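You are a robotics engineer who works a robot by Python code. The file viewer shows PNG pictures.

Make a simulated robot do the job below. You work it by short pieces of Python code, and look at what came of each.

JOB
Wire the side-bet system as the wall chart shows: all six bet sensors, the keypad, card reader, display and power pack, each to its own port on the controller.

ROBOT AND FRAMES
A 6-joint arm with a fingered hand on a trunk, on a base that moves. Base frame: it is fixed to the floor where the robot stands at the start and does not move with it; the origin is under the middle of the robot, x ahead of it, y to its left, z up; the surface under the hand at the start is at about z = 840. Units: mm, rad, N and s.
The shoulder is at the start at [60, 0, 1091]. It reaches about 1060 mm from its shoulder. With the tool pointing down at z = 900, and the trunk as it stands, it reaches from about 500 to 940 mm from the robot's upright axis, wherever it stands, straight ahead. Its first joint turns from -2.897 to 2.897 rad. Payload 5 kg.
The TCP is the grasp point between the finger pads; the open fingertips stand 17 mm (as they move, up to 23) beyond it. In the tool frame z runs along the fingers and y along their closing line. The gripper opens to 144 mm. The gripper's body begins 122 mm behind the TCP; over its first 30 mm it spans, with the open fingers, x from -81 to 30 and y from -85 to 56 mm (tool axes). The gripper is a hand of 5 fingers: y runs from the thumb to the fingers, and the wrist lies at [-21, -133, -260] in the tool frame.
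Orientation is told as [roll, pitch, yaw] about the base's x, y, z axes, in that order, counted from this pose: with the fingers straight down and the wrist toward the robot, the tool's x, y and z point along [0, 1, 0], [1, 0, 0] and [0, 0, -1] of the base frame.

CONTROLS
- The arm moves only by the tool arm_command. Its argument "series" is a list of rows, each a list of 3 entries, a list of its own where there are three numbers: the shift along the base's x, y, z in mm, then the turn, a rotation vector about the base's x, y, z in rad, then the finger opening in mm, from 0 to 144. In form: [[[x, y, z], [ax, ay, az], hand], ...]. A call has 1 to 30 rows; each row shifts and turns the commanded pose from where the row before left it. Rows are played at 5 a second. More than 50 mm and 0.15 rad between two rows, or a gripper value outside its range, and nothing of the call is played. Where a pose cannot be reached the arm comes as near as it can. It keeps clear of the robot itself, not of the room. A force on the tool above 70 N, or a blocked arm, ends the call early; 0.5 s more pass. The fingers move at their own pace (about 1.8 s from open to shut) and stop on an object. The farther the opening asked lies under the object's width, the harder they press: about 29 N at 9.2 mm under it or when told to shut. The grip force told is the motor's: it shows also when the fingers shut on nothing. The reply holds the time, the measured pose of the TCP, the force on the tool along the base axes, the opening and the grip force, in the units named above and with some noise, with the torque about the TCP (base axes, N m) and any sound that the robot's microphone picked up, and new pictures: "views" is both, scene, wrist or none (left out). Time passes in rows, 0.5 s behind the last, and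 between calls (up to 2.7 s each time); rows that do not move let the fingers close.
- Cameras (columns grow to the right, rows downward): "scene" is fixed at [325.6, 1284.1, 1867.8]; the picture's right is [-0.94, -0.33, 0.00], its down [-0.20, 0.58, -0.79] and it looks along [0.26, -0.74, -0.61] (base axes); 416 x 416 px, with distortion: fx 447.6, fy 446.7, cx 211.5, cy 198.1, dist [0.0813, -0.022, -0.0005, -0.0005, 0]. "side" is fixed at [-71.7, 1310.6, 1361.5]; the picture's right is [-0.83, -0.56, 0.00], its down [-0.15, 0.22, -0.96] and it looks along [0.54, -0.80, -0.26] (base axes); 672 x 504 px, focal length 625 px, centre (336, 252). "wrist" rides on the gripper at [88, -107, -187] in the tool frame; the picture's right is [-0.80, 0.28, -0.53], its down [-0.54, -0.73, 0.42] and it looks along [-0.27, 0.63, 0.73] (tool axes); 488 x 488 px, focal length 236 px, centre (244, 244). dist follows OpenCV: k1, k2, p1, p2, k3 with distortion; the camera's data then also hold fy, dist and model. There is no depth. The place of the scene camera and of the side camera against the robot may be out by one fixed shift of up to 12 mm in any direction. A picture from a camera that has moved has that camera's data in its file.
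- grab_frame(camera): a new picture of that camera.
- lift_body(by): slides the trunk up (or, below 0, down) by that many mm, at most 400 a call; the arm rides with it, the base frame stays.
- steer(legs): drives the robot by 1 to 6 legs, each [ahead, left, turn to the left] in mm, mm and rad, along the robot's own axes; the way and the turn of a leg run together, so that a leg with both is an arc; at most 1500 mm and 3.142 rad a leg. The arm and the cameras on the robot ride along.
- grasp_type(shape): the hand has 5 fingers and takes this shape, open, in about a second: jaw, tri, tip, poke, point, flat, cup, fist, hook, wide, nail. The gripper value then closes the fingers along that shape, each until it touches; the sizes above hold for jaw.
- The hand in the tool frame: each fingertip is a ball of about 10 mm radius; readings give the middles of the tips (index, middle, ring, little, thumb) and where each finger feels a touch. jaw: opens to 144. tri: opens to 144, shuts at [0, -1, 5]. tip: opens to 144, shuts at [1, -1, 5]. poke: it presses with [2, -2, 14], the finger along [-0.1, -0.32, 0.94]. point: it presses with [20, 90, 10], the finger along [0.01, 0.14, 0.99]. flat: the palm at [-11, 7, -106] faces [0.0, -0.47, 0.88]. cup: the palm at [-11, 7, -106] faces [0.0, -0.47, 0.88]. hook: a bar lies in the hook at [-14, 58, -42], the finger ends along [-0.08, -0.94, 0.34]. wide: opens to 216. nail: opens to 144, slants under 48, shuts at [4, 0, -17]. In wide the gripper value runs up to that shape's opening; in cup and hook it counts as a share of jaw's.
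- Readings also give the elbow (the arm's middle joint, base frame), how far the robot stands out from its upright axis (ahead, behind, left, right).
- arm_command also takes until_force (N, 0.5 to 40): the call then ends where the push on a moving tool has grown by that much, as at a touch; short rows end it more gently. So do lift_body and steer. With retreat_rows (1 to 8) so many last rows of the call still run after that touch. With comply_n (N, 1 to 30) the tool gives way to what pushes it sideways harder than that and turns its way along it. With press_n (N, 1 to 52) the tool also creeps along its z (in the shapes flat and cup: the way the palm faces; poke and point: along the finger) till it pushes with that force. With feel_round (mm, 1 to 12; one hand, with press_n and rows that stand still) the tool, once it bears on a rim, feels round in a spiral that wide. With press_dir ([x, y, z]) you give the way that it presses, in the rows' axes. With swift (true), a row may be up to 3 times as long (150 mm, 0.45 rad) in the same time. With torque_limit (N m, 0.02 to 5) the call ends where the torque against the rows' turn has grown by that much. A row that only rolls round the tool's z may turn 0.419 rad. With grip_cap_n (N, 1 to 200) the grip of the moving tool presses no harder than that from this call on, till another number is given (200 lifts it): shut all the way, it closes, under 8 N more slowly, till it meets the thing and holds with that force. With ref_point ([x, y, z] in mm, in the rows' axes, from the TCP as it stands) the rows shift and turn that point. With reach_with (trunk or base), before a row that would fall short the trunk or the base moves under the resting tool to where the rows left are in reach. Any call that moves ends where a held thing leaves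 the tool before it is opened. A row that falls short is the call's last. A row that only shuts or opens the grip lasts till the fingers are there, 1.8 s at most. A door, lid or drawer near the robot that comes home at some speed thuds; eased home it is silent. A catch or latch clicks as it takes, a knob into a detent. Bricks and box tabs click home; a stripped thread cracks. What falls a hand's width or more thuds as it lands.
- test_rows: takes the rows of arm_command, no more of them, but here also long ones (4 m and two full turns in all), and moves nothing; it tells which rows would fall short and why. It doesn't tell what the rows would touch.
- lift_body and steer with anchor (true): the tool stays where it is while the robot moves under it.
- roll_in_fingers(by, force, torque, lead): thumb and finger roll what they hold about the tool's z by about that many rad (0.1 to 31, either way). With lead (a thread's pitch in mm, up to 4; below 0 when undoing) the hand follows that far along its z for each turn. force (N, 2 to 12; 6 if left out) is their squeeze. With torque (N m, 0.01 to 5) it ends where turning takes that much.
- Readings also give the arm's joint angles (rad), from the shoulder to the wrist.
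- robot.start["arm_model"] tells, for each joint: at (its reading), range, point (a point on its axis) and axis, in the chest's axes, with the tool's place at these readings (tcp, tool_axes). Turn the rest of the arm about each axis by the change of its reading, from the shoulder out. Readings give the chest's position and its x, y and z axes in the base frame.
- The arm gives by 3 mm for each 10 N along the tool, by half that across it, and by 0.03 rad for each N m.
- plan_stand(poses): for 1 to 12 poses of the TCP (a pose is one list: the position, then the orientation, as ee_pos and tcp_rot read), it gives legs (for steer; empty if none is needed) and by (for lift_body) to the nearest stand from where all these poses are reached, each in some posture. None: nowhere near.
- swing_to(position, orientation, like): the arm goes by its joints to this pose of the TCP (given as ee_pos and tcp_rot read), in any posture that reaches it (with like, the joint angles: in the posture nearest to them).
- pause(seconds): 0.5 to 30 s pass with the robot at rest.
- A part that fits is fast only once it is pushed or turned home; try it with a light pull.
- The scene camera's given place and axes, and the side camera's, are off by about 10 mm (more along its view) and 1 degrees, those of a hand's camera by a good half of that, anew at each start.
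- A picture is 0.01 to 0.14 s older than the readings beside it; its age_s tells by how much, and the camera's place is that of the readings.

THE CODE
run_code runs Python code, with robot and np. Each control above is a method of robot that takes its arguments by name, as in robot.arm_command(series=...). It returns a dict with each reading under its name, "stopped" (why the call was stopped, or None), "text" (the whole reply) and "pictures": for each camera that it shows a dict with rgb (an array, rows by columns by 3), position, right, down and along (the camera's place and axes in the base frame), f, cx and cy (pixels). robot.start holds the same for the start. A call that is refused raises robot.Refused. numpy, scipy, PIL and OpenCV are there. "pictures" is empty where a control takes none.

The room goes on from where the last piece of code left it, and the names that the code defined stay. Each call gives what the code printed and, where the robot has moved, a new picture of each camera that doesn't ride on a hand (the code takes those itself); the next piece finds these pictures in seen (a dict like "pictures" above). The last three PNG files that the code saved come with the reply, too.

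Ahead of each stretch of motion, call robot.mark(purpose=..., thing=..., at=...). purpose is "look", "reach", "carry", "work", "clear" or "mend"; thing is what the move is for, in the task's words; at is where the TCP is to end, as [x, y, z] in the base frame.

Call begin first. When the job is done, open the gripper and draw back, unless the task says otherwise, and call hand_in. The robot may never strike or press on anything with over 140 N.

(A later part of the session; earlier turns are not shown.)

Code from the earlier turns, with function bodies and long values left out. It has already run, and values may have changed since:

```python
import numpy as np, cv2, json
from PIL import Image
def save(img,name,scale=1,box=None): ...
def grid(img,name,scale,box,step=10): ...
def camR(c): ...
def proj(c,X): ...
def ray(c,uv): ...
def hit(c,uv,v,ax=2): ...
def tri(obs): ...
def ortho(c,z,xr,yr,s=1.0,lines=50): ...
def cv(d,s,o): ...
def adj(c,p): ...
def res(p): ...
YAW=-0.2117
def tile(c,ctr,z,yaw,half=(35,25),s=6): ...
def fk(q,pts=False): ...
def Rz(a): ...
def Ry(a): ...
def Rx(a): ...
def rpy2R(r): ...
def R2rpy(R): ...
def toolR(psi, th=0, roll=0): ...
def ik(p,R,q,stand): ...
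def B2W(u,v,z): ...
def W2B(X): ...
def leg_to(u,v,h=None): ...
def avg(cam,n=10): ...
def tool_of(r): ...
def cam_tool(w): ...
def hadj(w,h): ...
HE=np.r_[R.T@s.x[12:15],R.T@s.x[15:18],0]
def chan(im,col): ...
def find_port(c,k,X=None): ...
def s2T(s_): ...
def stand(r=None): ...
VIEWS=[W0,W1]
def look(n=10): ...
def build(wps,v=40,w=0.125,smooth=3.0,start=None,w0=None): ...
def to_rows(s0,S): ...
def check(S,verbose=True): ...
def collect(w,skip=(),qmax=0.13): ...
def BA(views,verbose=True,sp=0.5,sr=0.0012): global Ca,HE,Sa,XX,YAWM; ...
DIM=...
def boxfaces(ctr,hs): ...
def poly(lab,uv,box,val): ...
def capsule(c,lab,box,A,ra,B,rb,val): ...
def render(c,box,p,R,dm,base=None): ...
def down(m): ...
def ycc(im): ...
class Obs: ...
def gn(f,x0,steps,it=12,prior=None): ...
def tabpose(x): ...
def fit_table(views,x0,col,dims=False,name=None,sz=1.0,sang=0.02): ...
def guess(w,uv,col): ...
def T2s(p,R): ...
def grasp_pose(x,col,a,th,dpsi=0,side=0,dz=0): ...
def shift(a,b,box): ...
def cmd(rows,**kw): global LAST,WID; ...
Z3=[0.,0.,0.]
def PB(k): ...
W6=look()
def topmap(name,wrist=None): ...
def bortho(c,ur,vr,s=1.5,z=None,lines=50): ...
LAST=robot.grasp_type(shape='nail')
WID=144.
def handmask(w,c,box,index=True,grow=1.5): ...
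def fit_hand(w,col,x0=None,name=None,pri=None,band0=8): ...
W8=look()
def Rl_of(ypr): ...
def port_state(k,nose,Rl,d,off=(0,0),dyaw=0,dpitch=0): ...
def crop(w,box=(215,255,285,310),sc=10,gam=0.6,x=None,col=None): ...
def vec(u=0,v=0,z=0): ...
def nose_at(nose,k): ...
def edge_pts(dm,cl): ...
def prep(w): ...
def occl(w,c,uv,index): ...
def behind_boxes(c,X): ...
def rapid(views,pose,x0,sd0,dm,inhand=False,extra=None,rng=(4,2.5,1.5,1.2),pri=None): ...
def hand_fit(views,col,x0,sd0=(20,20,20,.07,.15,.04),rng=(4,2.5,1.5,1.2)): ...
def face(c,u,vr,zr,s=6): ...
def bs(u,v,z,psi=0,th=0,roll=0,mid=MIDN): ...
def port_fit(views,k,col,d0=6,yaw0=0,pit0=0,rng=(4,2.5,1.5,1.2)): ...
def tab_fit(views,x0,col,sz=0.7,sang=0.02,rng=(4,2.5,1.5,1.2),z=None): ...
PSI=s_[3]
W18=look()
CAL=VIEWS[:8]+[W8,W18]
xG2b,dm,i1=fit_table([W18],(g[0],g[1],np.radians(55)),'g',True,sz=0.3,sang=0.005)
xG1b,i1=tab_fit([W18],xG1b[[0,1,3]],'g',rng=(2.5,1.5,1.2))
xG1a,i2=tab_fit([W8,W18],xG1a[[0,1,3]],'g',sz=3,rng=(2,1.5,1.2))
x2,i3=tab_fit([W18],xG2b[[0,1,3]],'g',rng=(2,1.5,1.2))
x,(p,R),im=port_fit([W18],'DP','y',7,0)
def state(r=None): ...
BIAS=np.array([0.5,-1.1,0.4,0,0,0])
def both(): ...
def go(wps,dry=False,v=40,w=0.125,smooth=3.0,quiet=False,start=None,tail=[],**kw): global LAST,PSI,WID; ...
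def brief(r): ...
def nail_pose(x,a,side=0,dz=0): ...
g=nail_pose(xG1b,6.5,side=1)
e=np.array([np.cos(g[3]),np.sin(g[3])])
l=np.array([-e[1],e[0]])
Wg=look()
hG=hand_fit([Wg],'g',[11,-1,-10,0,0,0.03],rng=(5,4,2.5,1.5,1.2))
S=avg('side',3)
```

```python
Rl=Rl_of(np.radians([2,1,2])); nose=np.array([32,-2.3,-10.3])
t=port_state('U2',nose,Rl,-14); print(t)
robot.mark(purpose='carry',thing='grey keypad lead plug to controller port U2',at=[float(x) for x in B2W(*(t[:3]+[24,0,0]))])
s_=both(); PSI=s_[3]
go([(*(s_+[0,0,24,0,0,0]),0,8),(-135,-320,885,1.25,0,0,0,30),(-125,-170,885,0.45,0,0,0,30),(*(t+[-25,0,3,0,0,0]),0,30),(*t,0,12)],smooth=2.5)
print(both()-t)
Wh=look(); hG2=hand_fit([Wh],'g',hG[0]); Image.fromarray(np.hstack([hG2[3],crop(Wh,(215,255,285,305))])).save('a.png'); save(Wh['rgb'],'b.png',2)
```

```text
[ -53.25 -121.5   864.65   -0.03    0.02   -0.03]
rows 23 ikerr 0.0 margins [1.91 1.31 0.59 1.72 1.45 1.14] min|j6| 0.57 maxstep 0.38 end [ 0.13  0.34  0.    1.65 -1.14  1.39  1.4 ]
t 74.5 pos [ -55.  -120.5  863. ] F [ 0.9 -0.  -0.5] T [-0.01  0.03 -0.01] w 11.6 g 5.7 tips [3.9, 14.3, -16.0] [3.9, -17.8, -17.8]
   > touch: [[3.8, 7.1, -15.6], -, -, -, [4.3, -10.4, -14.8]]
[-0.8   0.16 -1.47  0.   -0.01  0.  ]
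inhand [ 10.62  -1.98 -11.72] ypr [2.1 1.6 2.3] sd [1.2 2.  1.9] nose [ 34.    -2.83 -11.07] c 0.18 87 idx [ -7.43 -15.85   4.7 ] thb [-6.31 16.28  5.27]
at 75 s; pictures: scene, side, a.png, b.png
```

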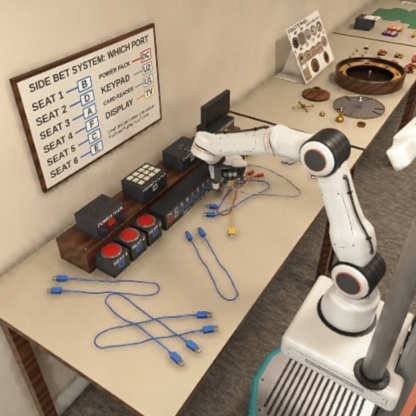

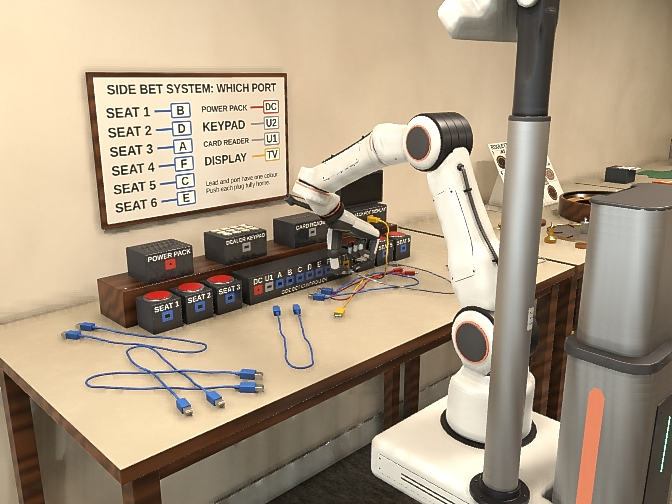

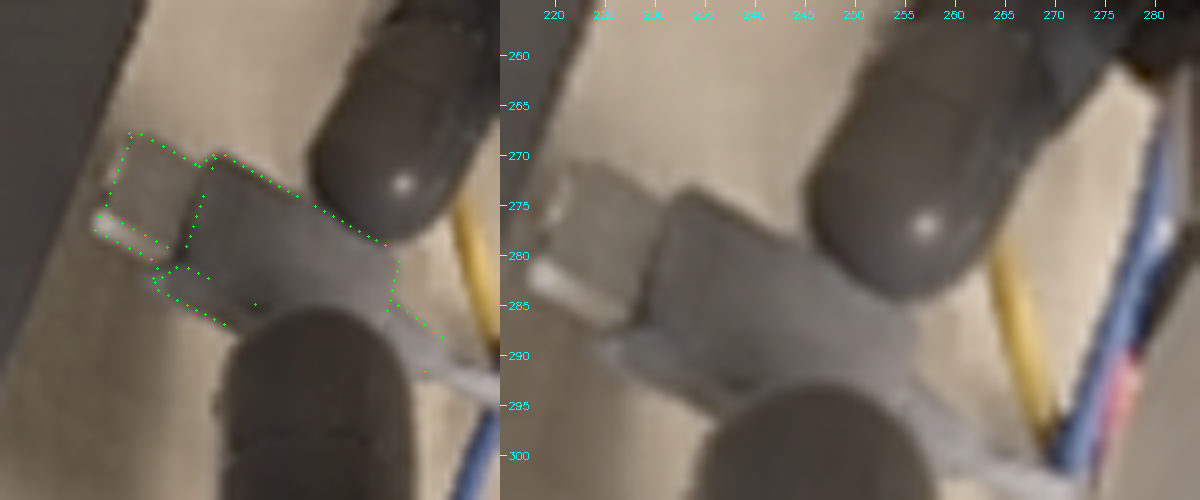

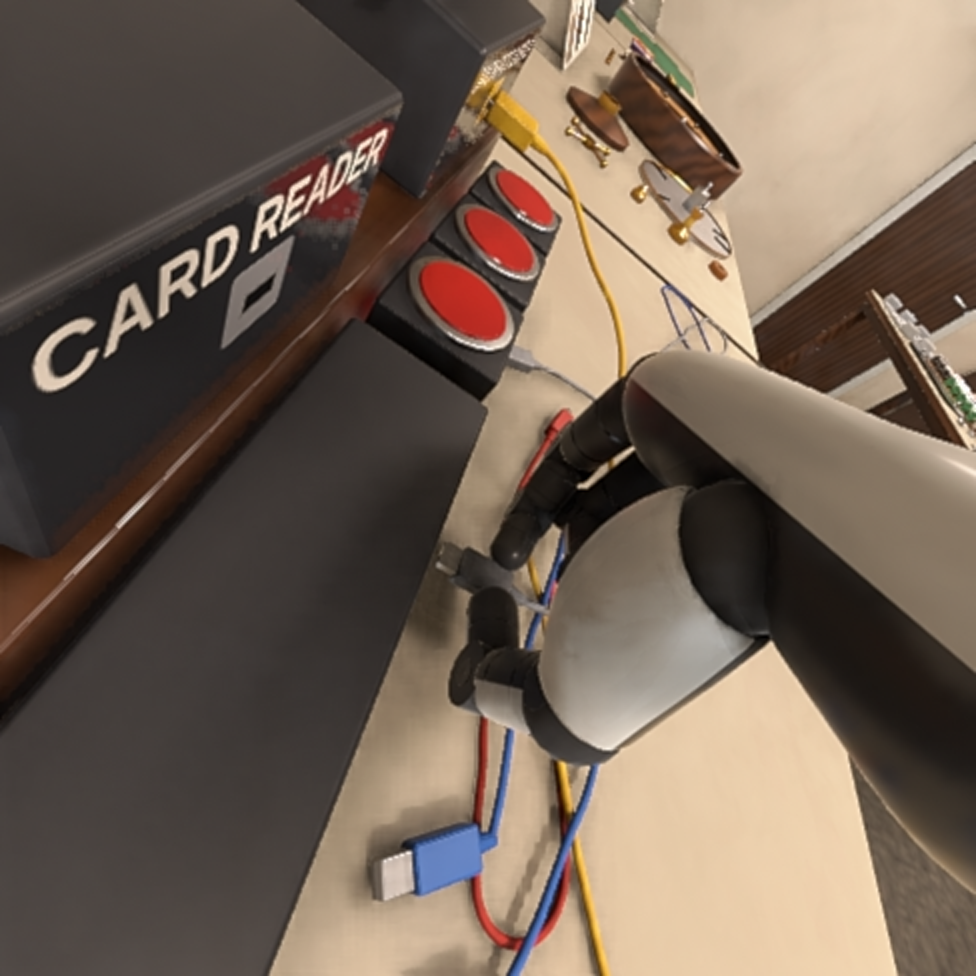

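```python
Image.fromarray(crop(Wh,(225,30,285,85),16,0.8)).save('c.png')
Rl=Rl_of(np.radians([2.3,2,2])); nose=np.array([33.3,-2.7,-10.7])
def where(k,nose):
    p,R=s2T(both()); return W2B(p+R@nose)-PB(k)
robot.mark(purpose='work',thing='push grey plug into port U2',at=[float(x) for x in B2W(*port_state('U2',nose,Rl,10)[:3])])
print(where('U2',nose))
go([(*port_state('U2',nose,Rl,-4),0,4),(*port_state('U2',nose,Rl,11),0,2)],smooth=0.5,until_force=6,grip_cap_n=12)
print(where('U2',nose))
Wi=look(); Image.fromarray(np.hstack([crop(Wh,(215,255,285,305)),crop(Wi,(215,255,285,305))])).save('a.png')
```

```text
[-13.4    0.57  -1.34]
rows 11 ikerr 0.0 margins [2.73 1.66 0.92 1.73 1.47 1.59] min|j6| 1.38 maxstep 0.01 end [ 0.13  0.4   0.    1.58 -1.14  1.39  1.4 ]
t 76.9 pos [ -37.2 -119.9  864.6] F [-0.6 -0.6  0.6] T [ 0.01 -0.02  0.01] w 10.2 g 11.7 tips [4.3, 14.6, -16.6] [2.2, -17.6, -18.4]
   > touch: [[3.1, 8.0, -12.8], -, -, -, [3.2, -8.8, -13.4]]
   > stopped in row 9: the force on the tool changed by as much as was asked; the commanded pose now lies on the row's line, as far along as the tool got
[3.98 0.65 0.83]
at 77 s; pictures: scene, side, c.png, a.png
```

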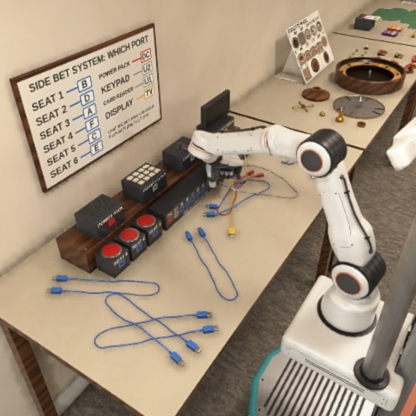

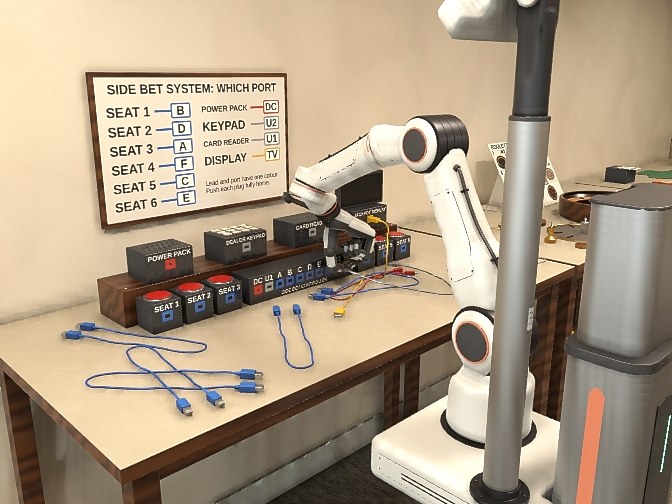

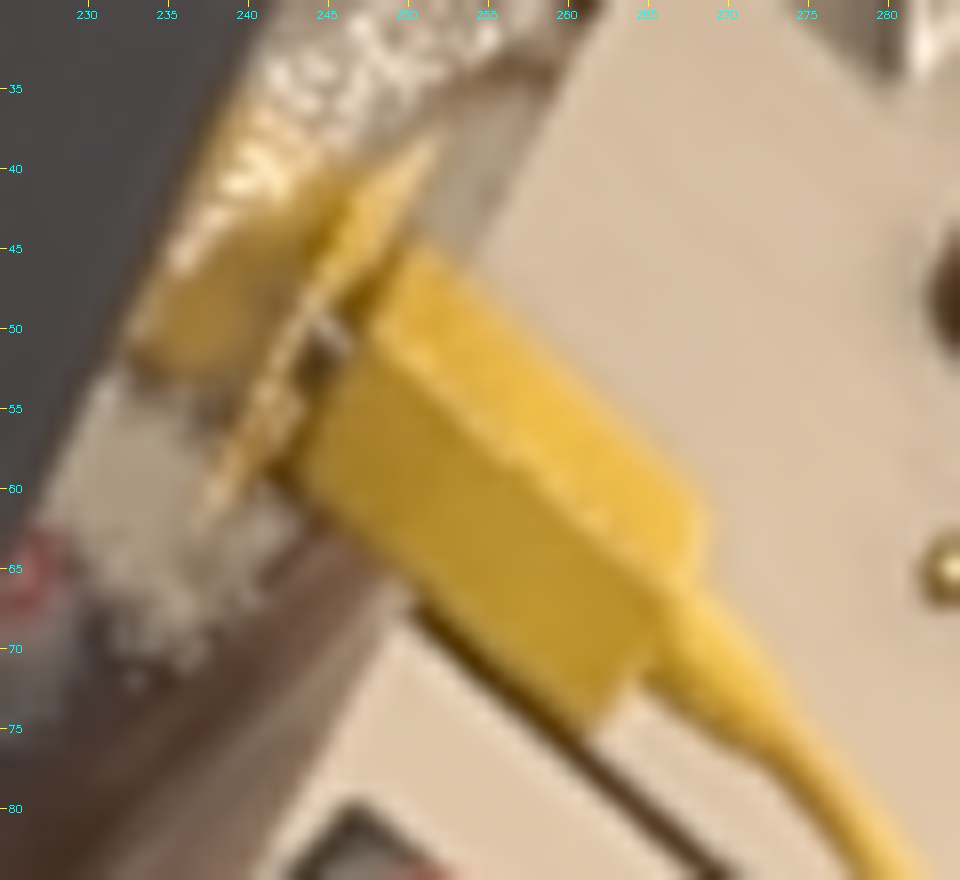

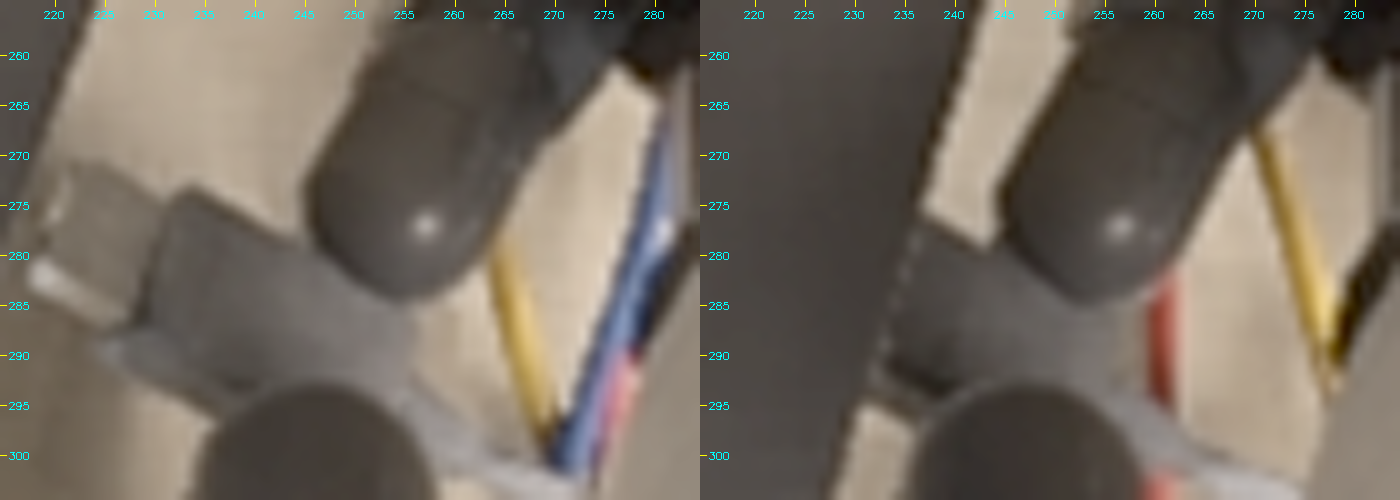

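```python
cmd([[vec(1.5),Z3,0.]]*7,until_force=13,grip_cap_n=20)
print(where('U2',nose))
Wj=look(); Image.fromarray(np.hstack([crop(Wi,(215,255,285,305)),crop(Wj,(215,255,285,305))])).save('a.png')
S=avg('side',3); grid(S['rgb'],'c.png',14,(310,240,380,295),5)
```

```text
t 78.7 pos [ -29.  -120.   863.7] F [-11.   -0.7   2.2] T [-0.01 -0.15 -0.01] w 8.9 g 20.1 tips [3.6, 14.3, -14.3] [1.2, -16.9, -18.3]
   > touch: [[1.6, 8.0, -10.8], -, -, -, [-0.5, -9.4, -12.2]]
   > heard: snap
[11.86  0.92  0.62]
at 79 s; pictures: scene, side, a.png, c.png
```

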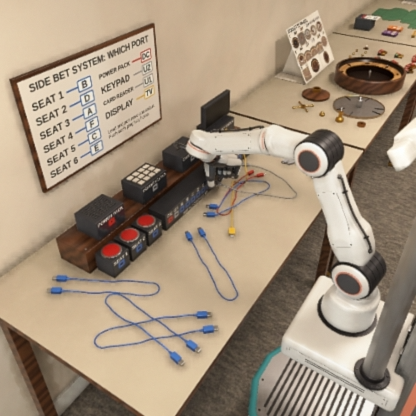

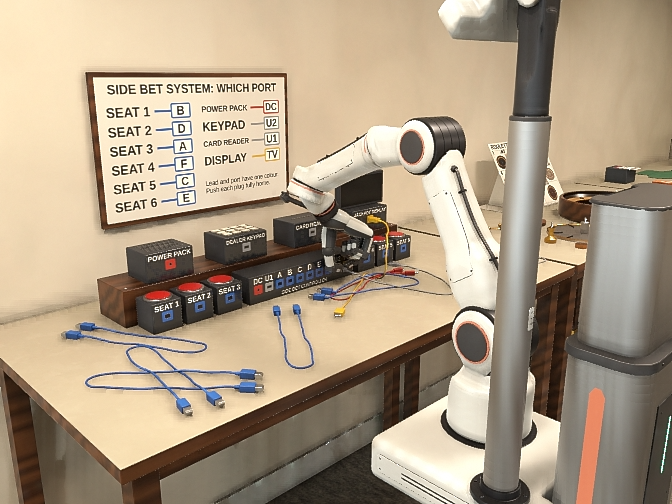

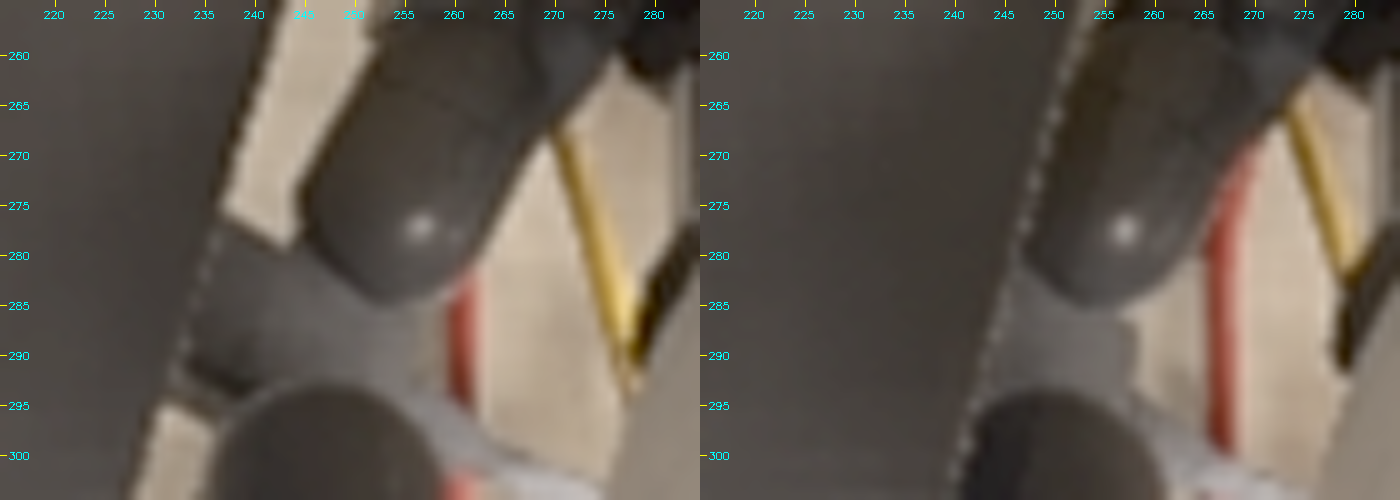

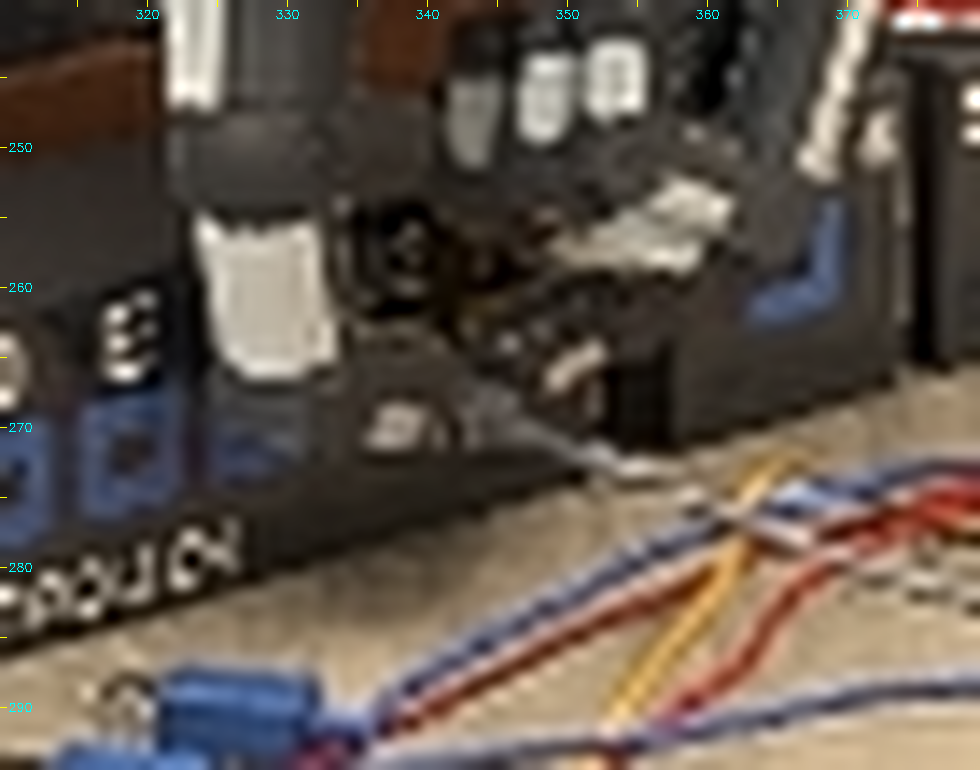

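```python
x,(p,R),im=port_fit([Wh],'DP','y',6,0); 
x,(p,R),im2=port_fit([W18,Wh],'DP','y',6,0)
Image.fromarray(np.hstack([im,im2])).save('a.png')
Image.fromarray(np.hstack([crop(W18,(295,115,345,170),12,0.9),cv2.resize(face(hadj(W18,HE),45,(-360,-305),(935,990),12),(660,660))])).save('b.png')
Image.fromarray(np.hstack([face(hadj(W8,HE),72.5,(-355,-312),(940,983),14),face(hadj(W6,HE),-7.4,(-174,-131),(854,897),14)])).save('c.png')
```

```text
DP gap 2.36 off [-0.16  0.14] ypr [ 5.9 -1.9 -3.5] sd [0.16 1.   0.3 ] [1.3 0.6 0.6] c 0.17 111
DP gap 2.65 off [2.32 0.89] ypr [ 3.8 -1.6 -3.1] sd [0.12 0.24 0.15] [0.6 0.4 0.6] c 0.2 161
at 79 s; pictures: a.png, b.png, c.png
```

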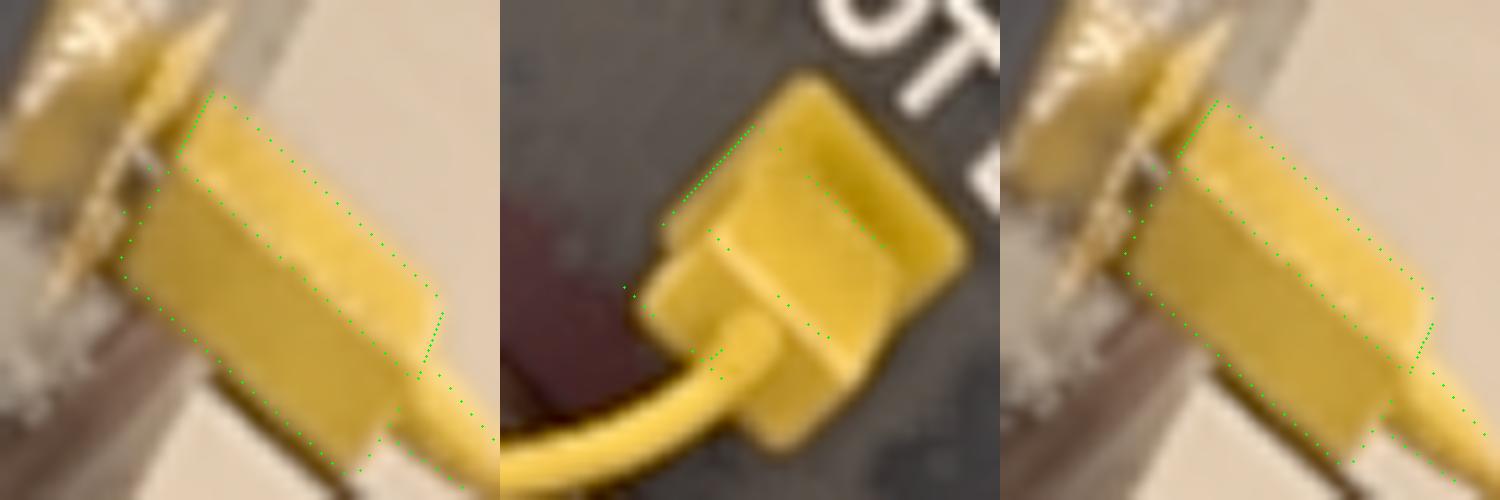

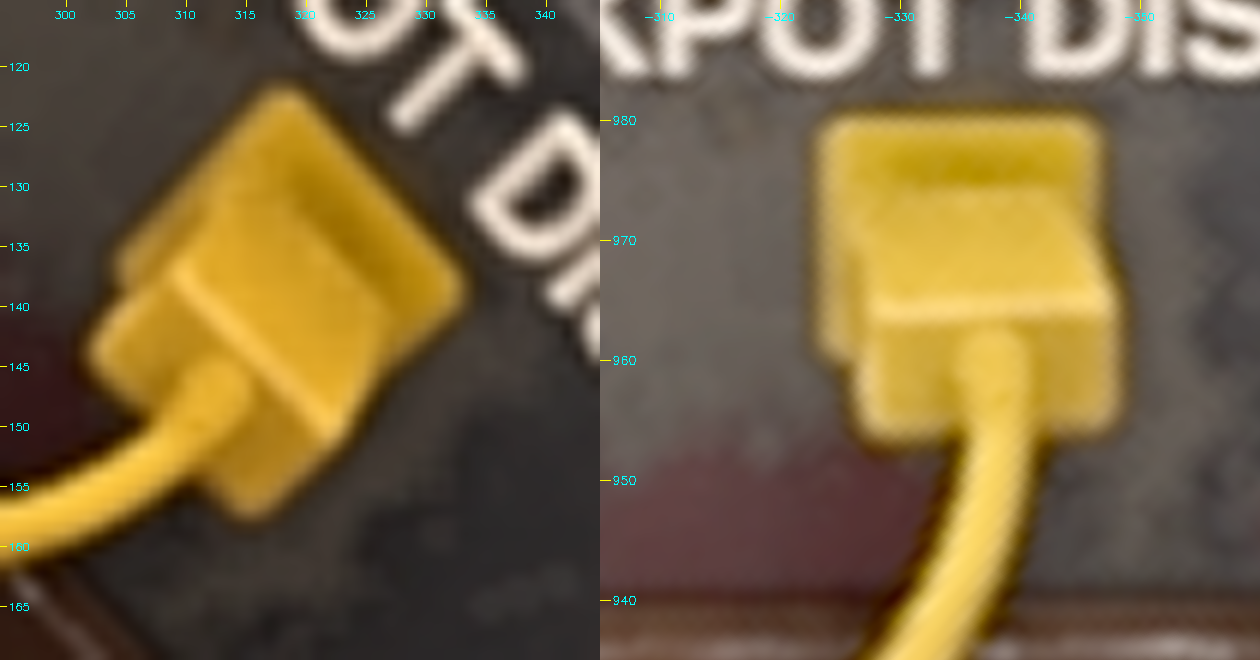

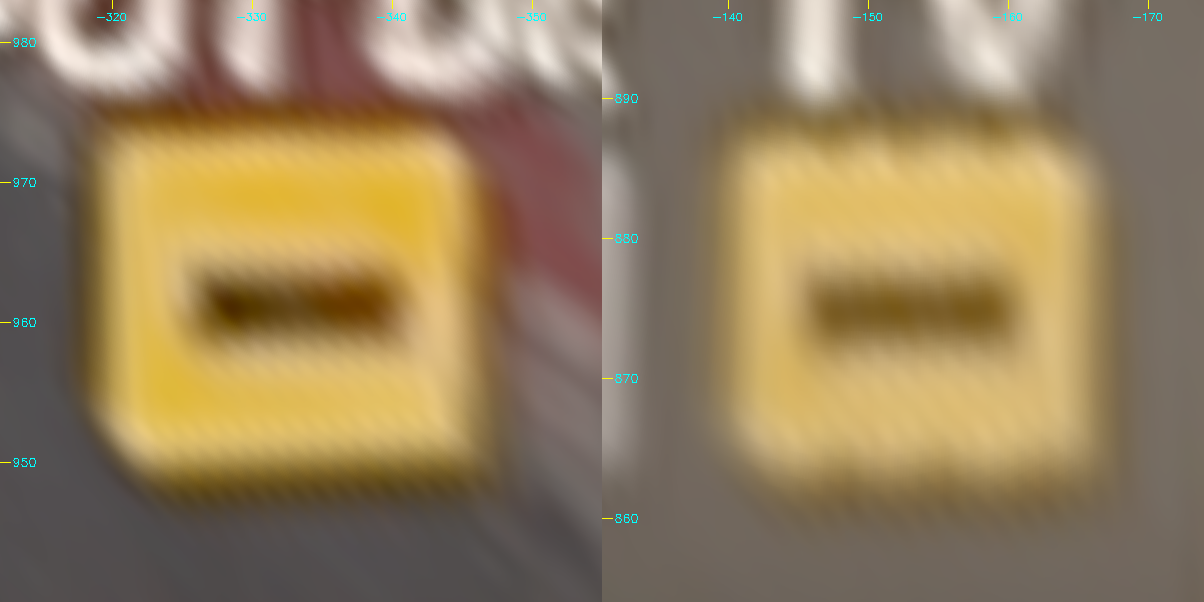

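```python
def release(back,wid):
    cmd([[vec(-back),Z3,WID],[Z3,Z3,float(wid)]])
robot.mark(purpose='clear',thing='grey plug in port U2',at=[float(x) for x in B2W(-45,-120,900)])
release(3,25)
s_=both(); PSI=s_[3]
b=PB('DP'); t=bs(b[0]-23.5,-336.3,b[2]+1.5,0,0.22,-0.05)
robot.mark(purpose='mend',thing='yellow plug wedged in the display port',at=[float(x) for x in B2W(*t[:3])])
go([(*(s_+[-4,0,22,0,0,0]),26,12),(-45,-170,925,0,0.2,-0.04,28,30)],smooth=2)
Wk=look(); save(Wk['rgb'],'b.png',2)
x,(p,R),im=port_fit([Wk],'U2','g',9.5,0); x,(p,R),im2=port_fit([Wk],'DP','y',6,0.08); Image.fromarray(np.hstack([im,im2])).save('a.png')
```

```text
t 81.0 pos [ -30.1 -120.   863.2] F [-0.5 -0.2  0.1] T [0.01 0.   0.01] w 26.0 g 0.0 tips [3.6, 22.7, -15.6] [3.2, -24.5, -18.0]
rows 7 ikerr 0.0 margins [2.63 1.67 0.86 1.73 1.46 1.58] min|j6| 1.18 maxstep 0.09 end [ 0.23  0.21  0.    1.7  -1.08  1.18  1.42]
t 82.8 pos [ -46.3 -168.4  928. ] F [-0.9  0.3  0.1] T [-0.    0.01  0.  ] w 27.2 g 0.1 tips [3.5, 23.5, -16.0] [2.9, -25.6, -18.3]
U2 gap 1.69 off [0.21 0.05] ypr [-2.8  0.7  1.1] sd [0.3  0.3  0.59] [1.3 3.9 2.1] c 0.18 78
DP gap 2.95 off [ 0.88 -0.09] ypr [ 5.  -0.5 -4.6] sd [0.2  0.8  0.46] [1.2 0.9 1.1] c 0.21 134
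at 83 s; pictures: scene, side, b.png, a.png
```

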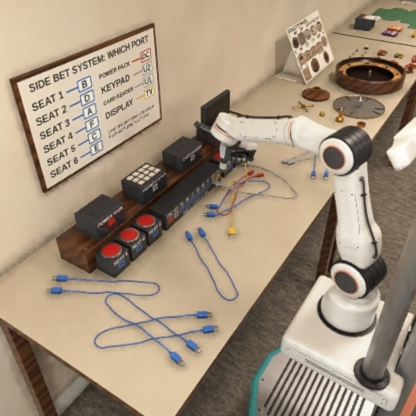

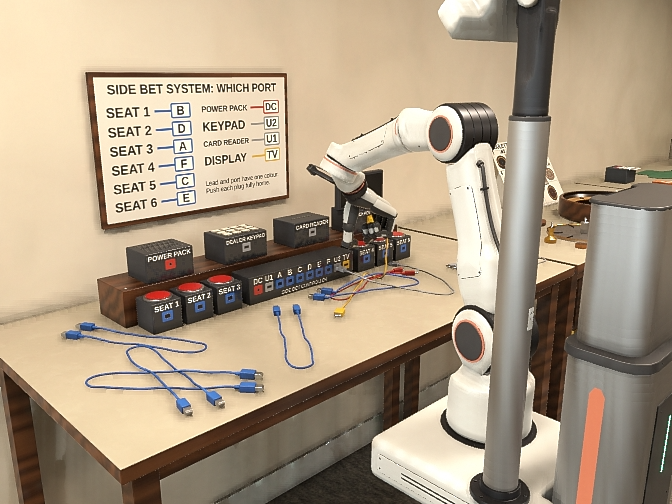

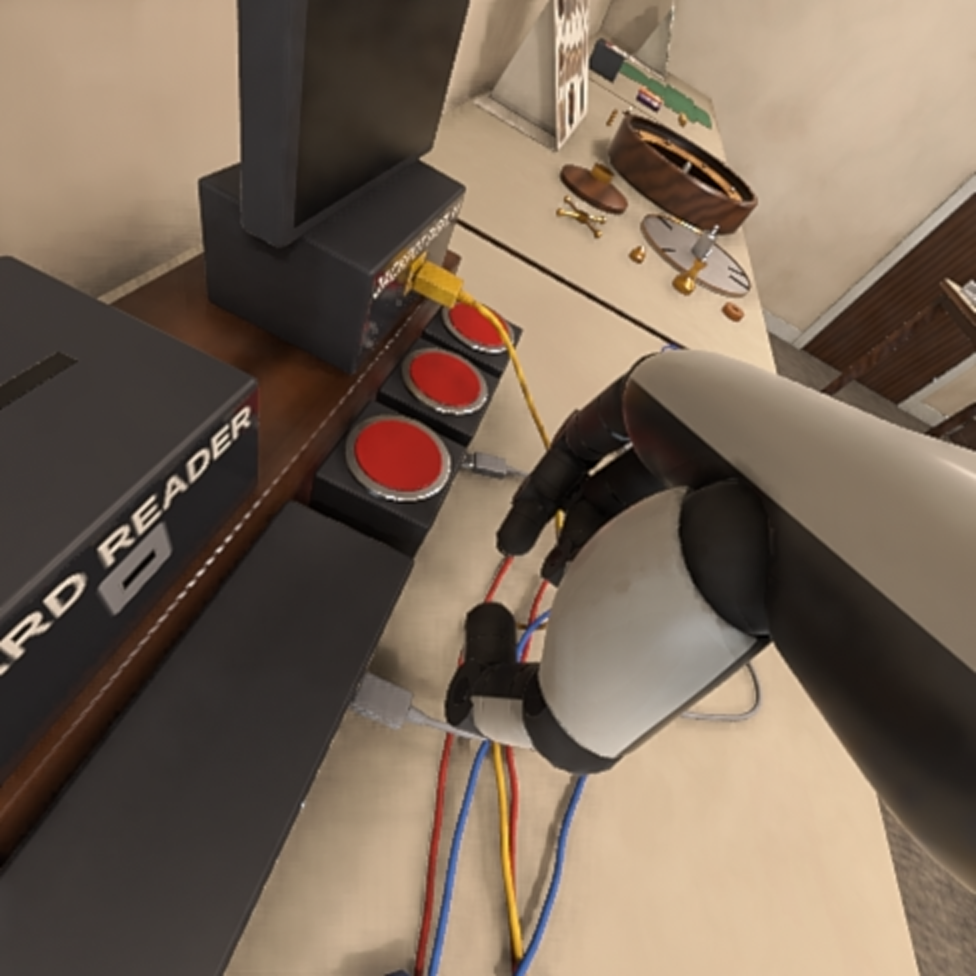

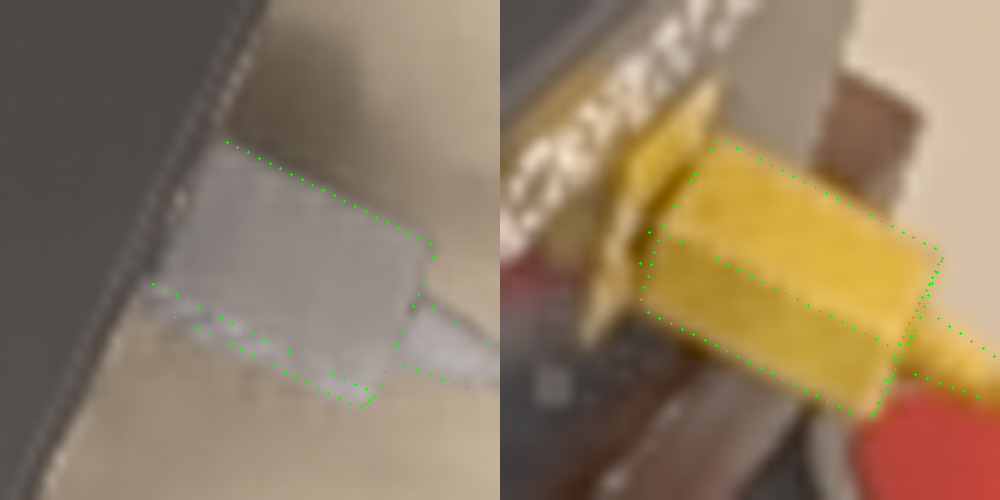

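```python
t=bs(PB('DP')[0]-24,-336.2,PB('DP')[2]+1.0,0,0.22,-0.06)
go([(*(t+[-22,30,32,0,0,0]),31,30),(*(t+[-6,0,24,0,0,0]),31,20),(*t,31,8)],smooth=2,tail=[[Z3,Z3,0.]],grip_cap_n=26)
print(both()-t)
Wl=look(); x,(p,R),im=port_fit([Wl],'DP','y',6,0.08); Image.fromarray(np.hstack([im,crop(Wl,(215,255,285,305))])).save('a.png')
```

```text
rows 13 ikerr 0.0 margins [2.41 1.44 0.88 1.79 1.63 1.6 ] min|j6| 1.18 maxstep 0.1 end [ 0.45  0.62  0.    1.07 -0.97  1.2   1.09]
t 87.2 pos [  48.7 -337.9  942.2] F [-0.4 -0.8  0.1] T [ 0.02  0.01 -0.03] w 14.7 g 25.7 tips [5.4, 16.3, -15.9] [2.5, -19.6, -18.6]
   > touch: [[4.9, 9.2, -17.2], -, -, -, [4.3, -12.0, -17.9]]
[-0.05 -1.79 -0.86 -0.    0.    0.  ]
DP gap 2.43 off [0.01 0.  ] ypr [3.8 0.2 0.2] sd [0.39 0.43 0.58] [1.9 3.3 2.1] c 0.1 30
at 87 s; pictures: scene, side, a.png
```

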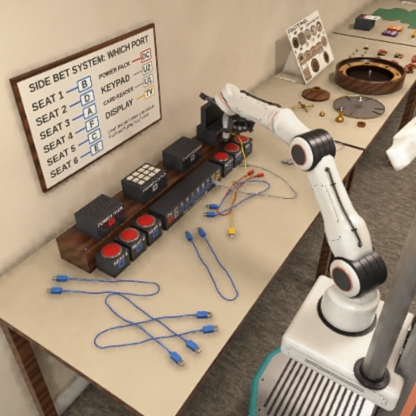

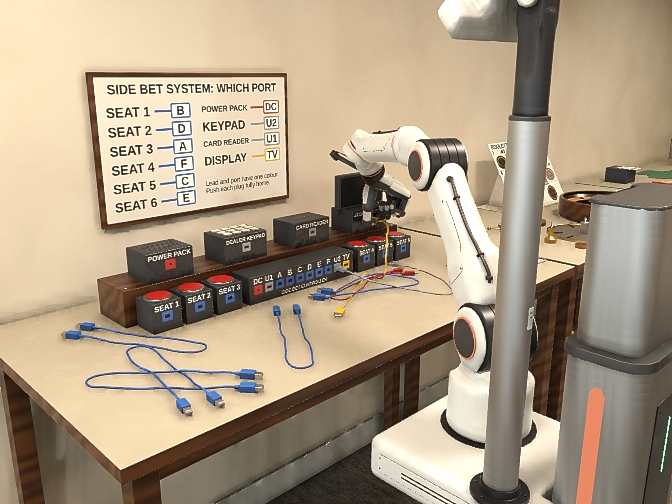

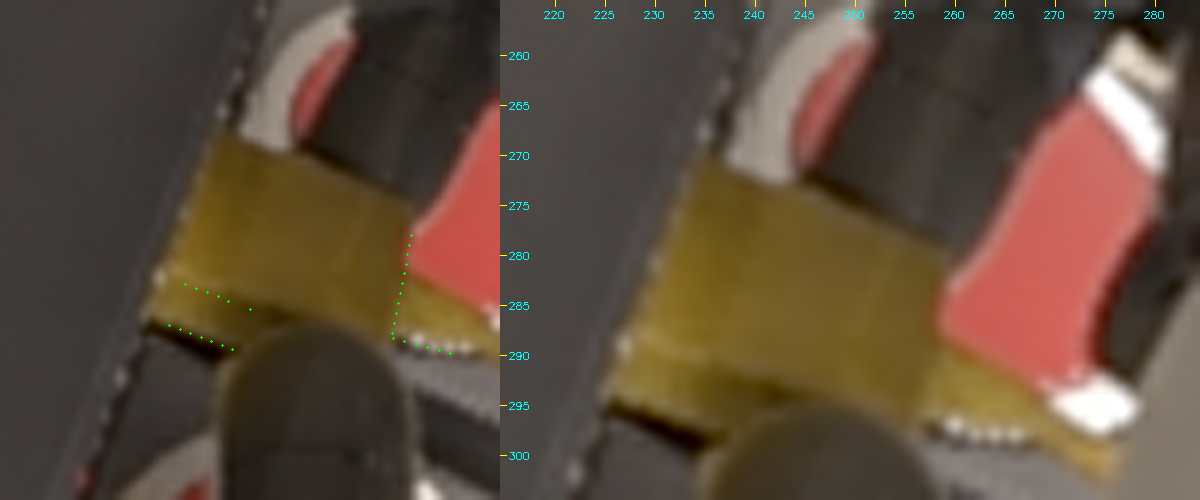

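```python
cmd([[vec(0,1.2),Z3,0.]]*3+[[Z3,Z3,0.]]*2)
cmd([[vec(1.2),Z3,0.]]*6,until_force=18)
Wm=look(); x,(p,R),im=port_fit([Wm],'DP','y',7,0.0); Image.fromarray(np.hstack([im,crop(Wm,(215,255,285,305))])).save('a.png')
Image.fromarray(np.vstack([bortho(hadj(w,HE),(20,90),(-400,-260),s=8,z=965.4,lines=10) for w in (Wl,Wm)])).save('b.png')
```

```text
t 88.3 pos [  47.9 -335.7  942.2] F [-1.1 -5.   0.3] T [ 0.07 -0.07 -0.14] w 13.9 g 26.5 tips [6.0, 16.7, -16.3] [4.5, -18.8, -18.2]
   > mean force: [-1.68, -3.83, 0.18]
   > touch: [[5.5, 9.4, -15.8], -, -, -, [4.0, -11.1, -17.8]]
t 89.8 pos [  50.4 -337.   941.9] F [-16.1  -3.    0. ] T [ 0.04 -0.3  -0.11] w 14.4 g 25.9 tips [6.0, 16.7, -16.3] [2.3, -18.5, -19.0]
   > touch: [[5.7, 10.6, -16.4], -, -, -, [3.5, -11.7, -18.2]]
   > heard: snap
DP gap 1.2 off [ 1.69 -0.2 ] ypr [4.  2.2 0. ] sd [0.3  0.45 0.58] [1.7 3.  2.2] c 0.21 30
at 90 s; pictures: scene, side, a.png, b.png
```

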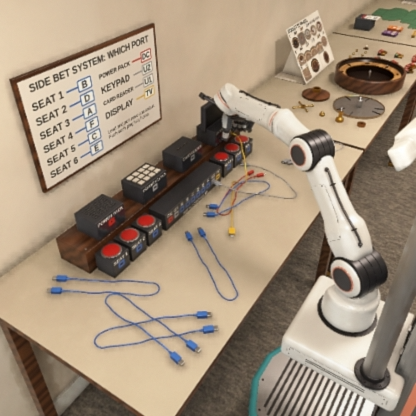

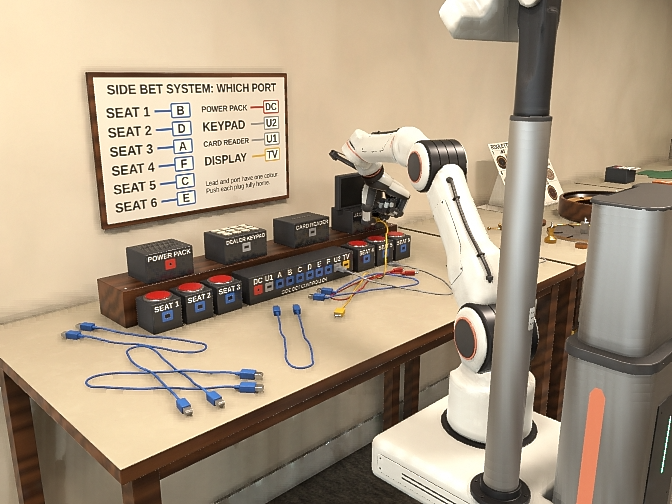

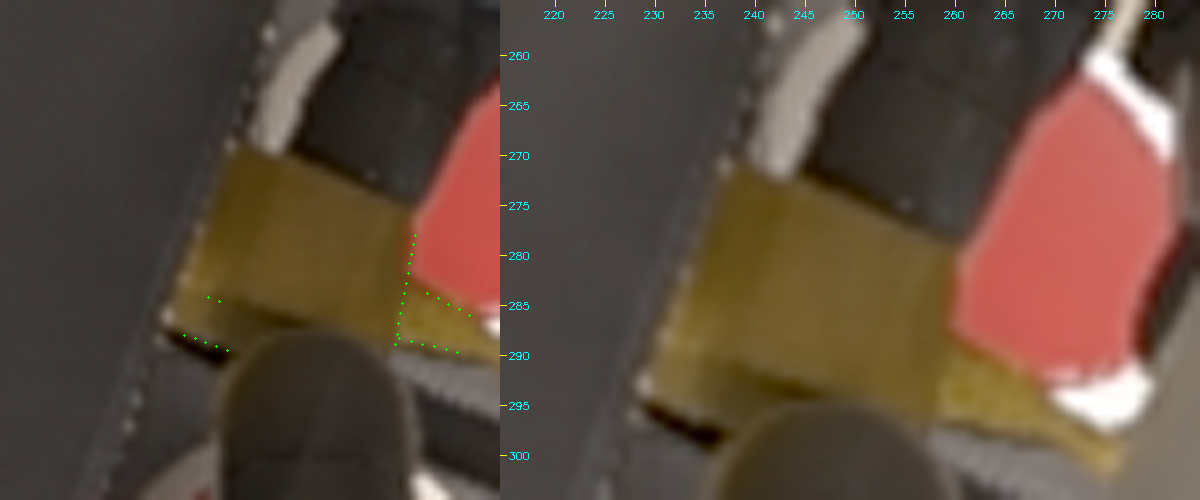

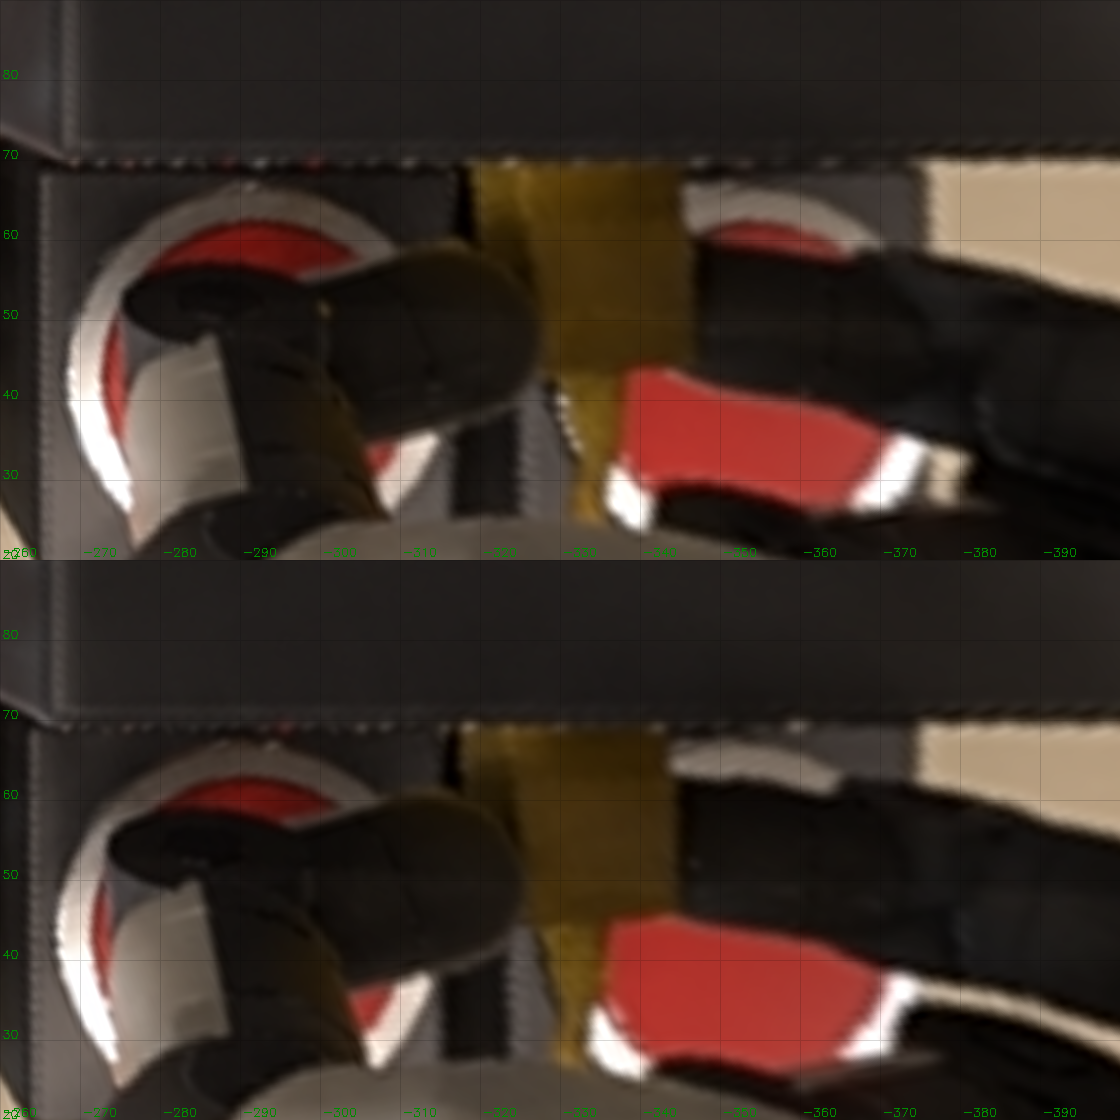

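```python
robot.mark(purpose='clear',thing='yellow plug in the display port',at=[float(x) for x in B2W(35,-335,975)])
cmd([[vec(-4.5,-0.8),Z3,0.],[Z3,Z3,30.]])
s_=both(); PSI=s_[3]
robot.mark(purpose='reach',thing='grey card reader lead plug',at=[float(x) for x in B2W(-186,-444,834)])
go([(*(s_+[-5,0,24,0,0,0]),30,12),(-80,-370,965,0.5,0.1,0,27),(*(nail_pose(xG2b,6.5)+[0,0,45,0,0,0]),25)],smooth=2.5)
Wn=look(); save(Wn['rgb'],'b.png',2)
c,s2=topmap('')
Image.fromarray(np.vstack([bortho(c,(-410,20),(-650,350)),bortho(hadj(Wn,HE),(-410,20),(-650,350))])).save('a.png')
x,(p,R),im=port_fit([Wn],'DP','y',7,0.03); Image.fromarray(im).save('c.png')
```

```text
t 91.4 pos [  53.  -334.6  941.2] F [ 0.5 -0.3  0. ] T [-0.05 -0.   -0.01] w 31.7 g 0.0 tips [3.2, 26.7, -15.7] [2.8, -25.6, -18.3]
rows 13 ikerr 0.0 margins [1.87 1.42 1.01 1.89 1.65 1.92] min|j6| 0.74 maxstep 0.27 end [ 1.    0.38  0.    1.54  0.19  0.75 -0.82]
t 95.0 pos [-189.4 -444.8  880.6] F [-0.2 -0.2  0.3] T [-0.02  0.03  0.  ] w 26.7 g 0.1 tips [3.7, 23.4, -16.6] [3.4, -24.0, -18.1]
DP gap 8.85 off [-0.84  0.09] ypr [-1.3  4.  -0.3] sd [4.89 1.03 0.59] [1.4 2.9 1.1] c 0.25 25
at 95 s; pictures: scene, side, b.png, a.png, c.png
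```

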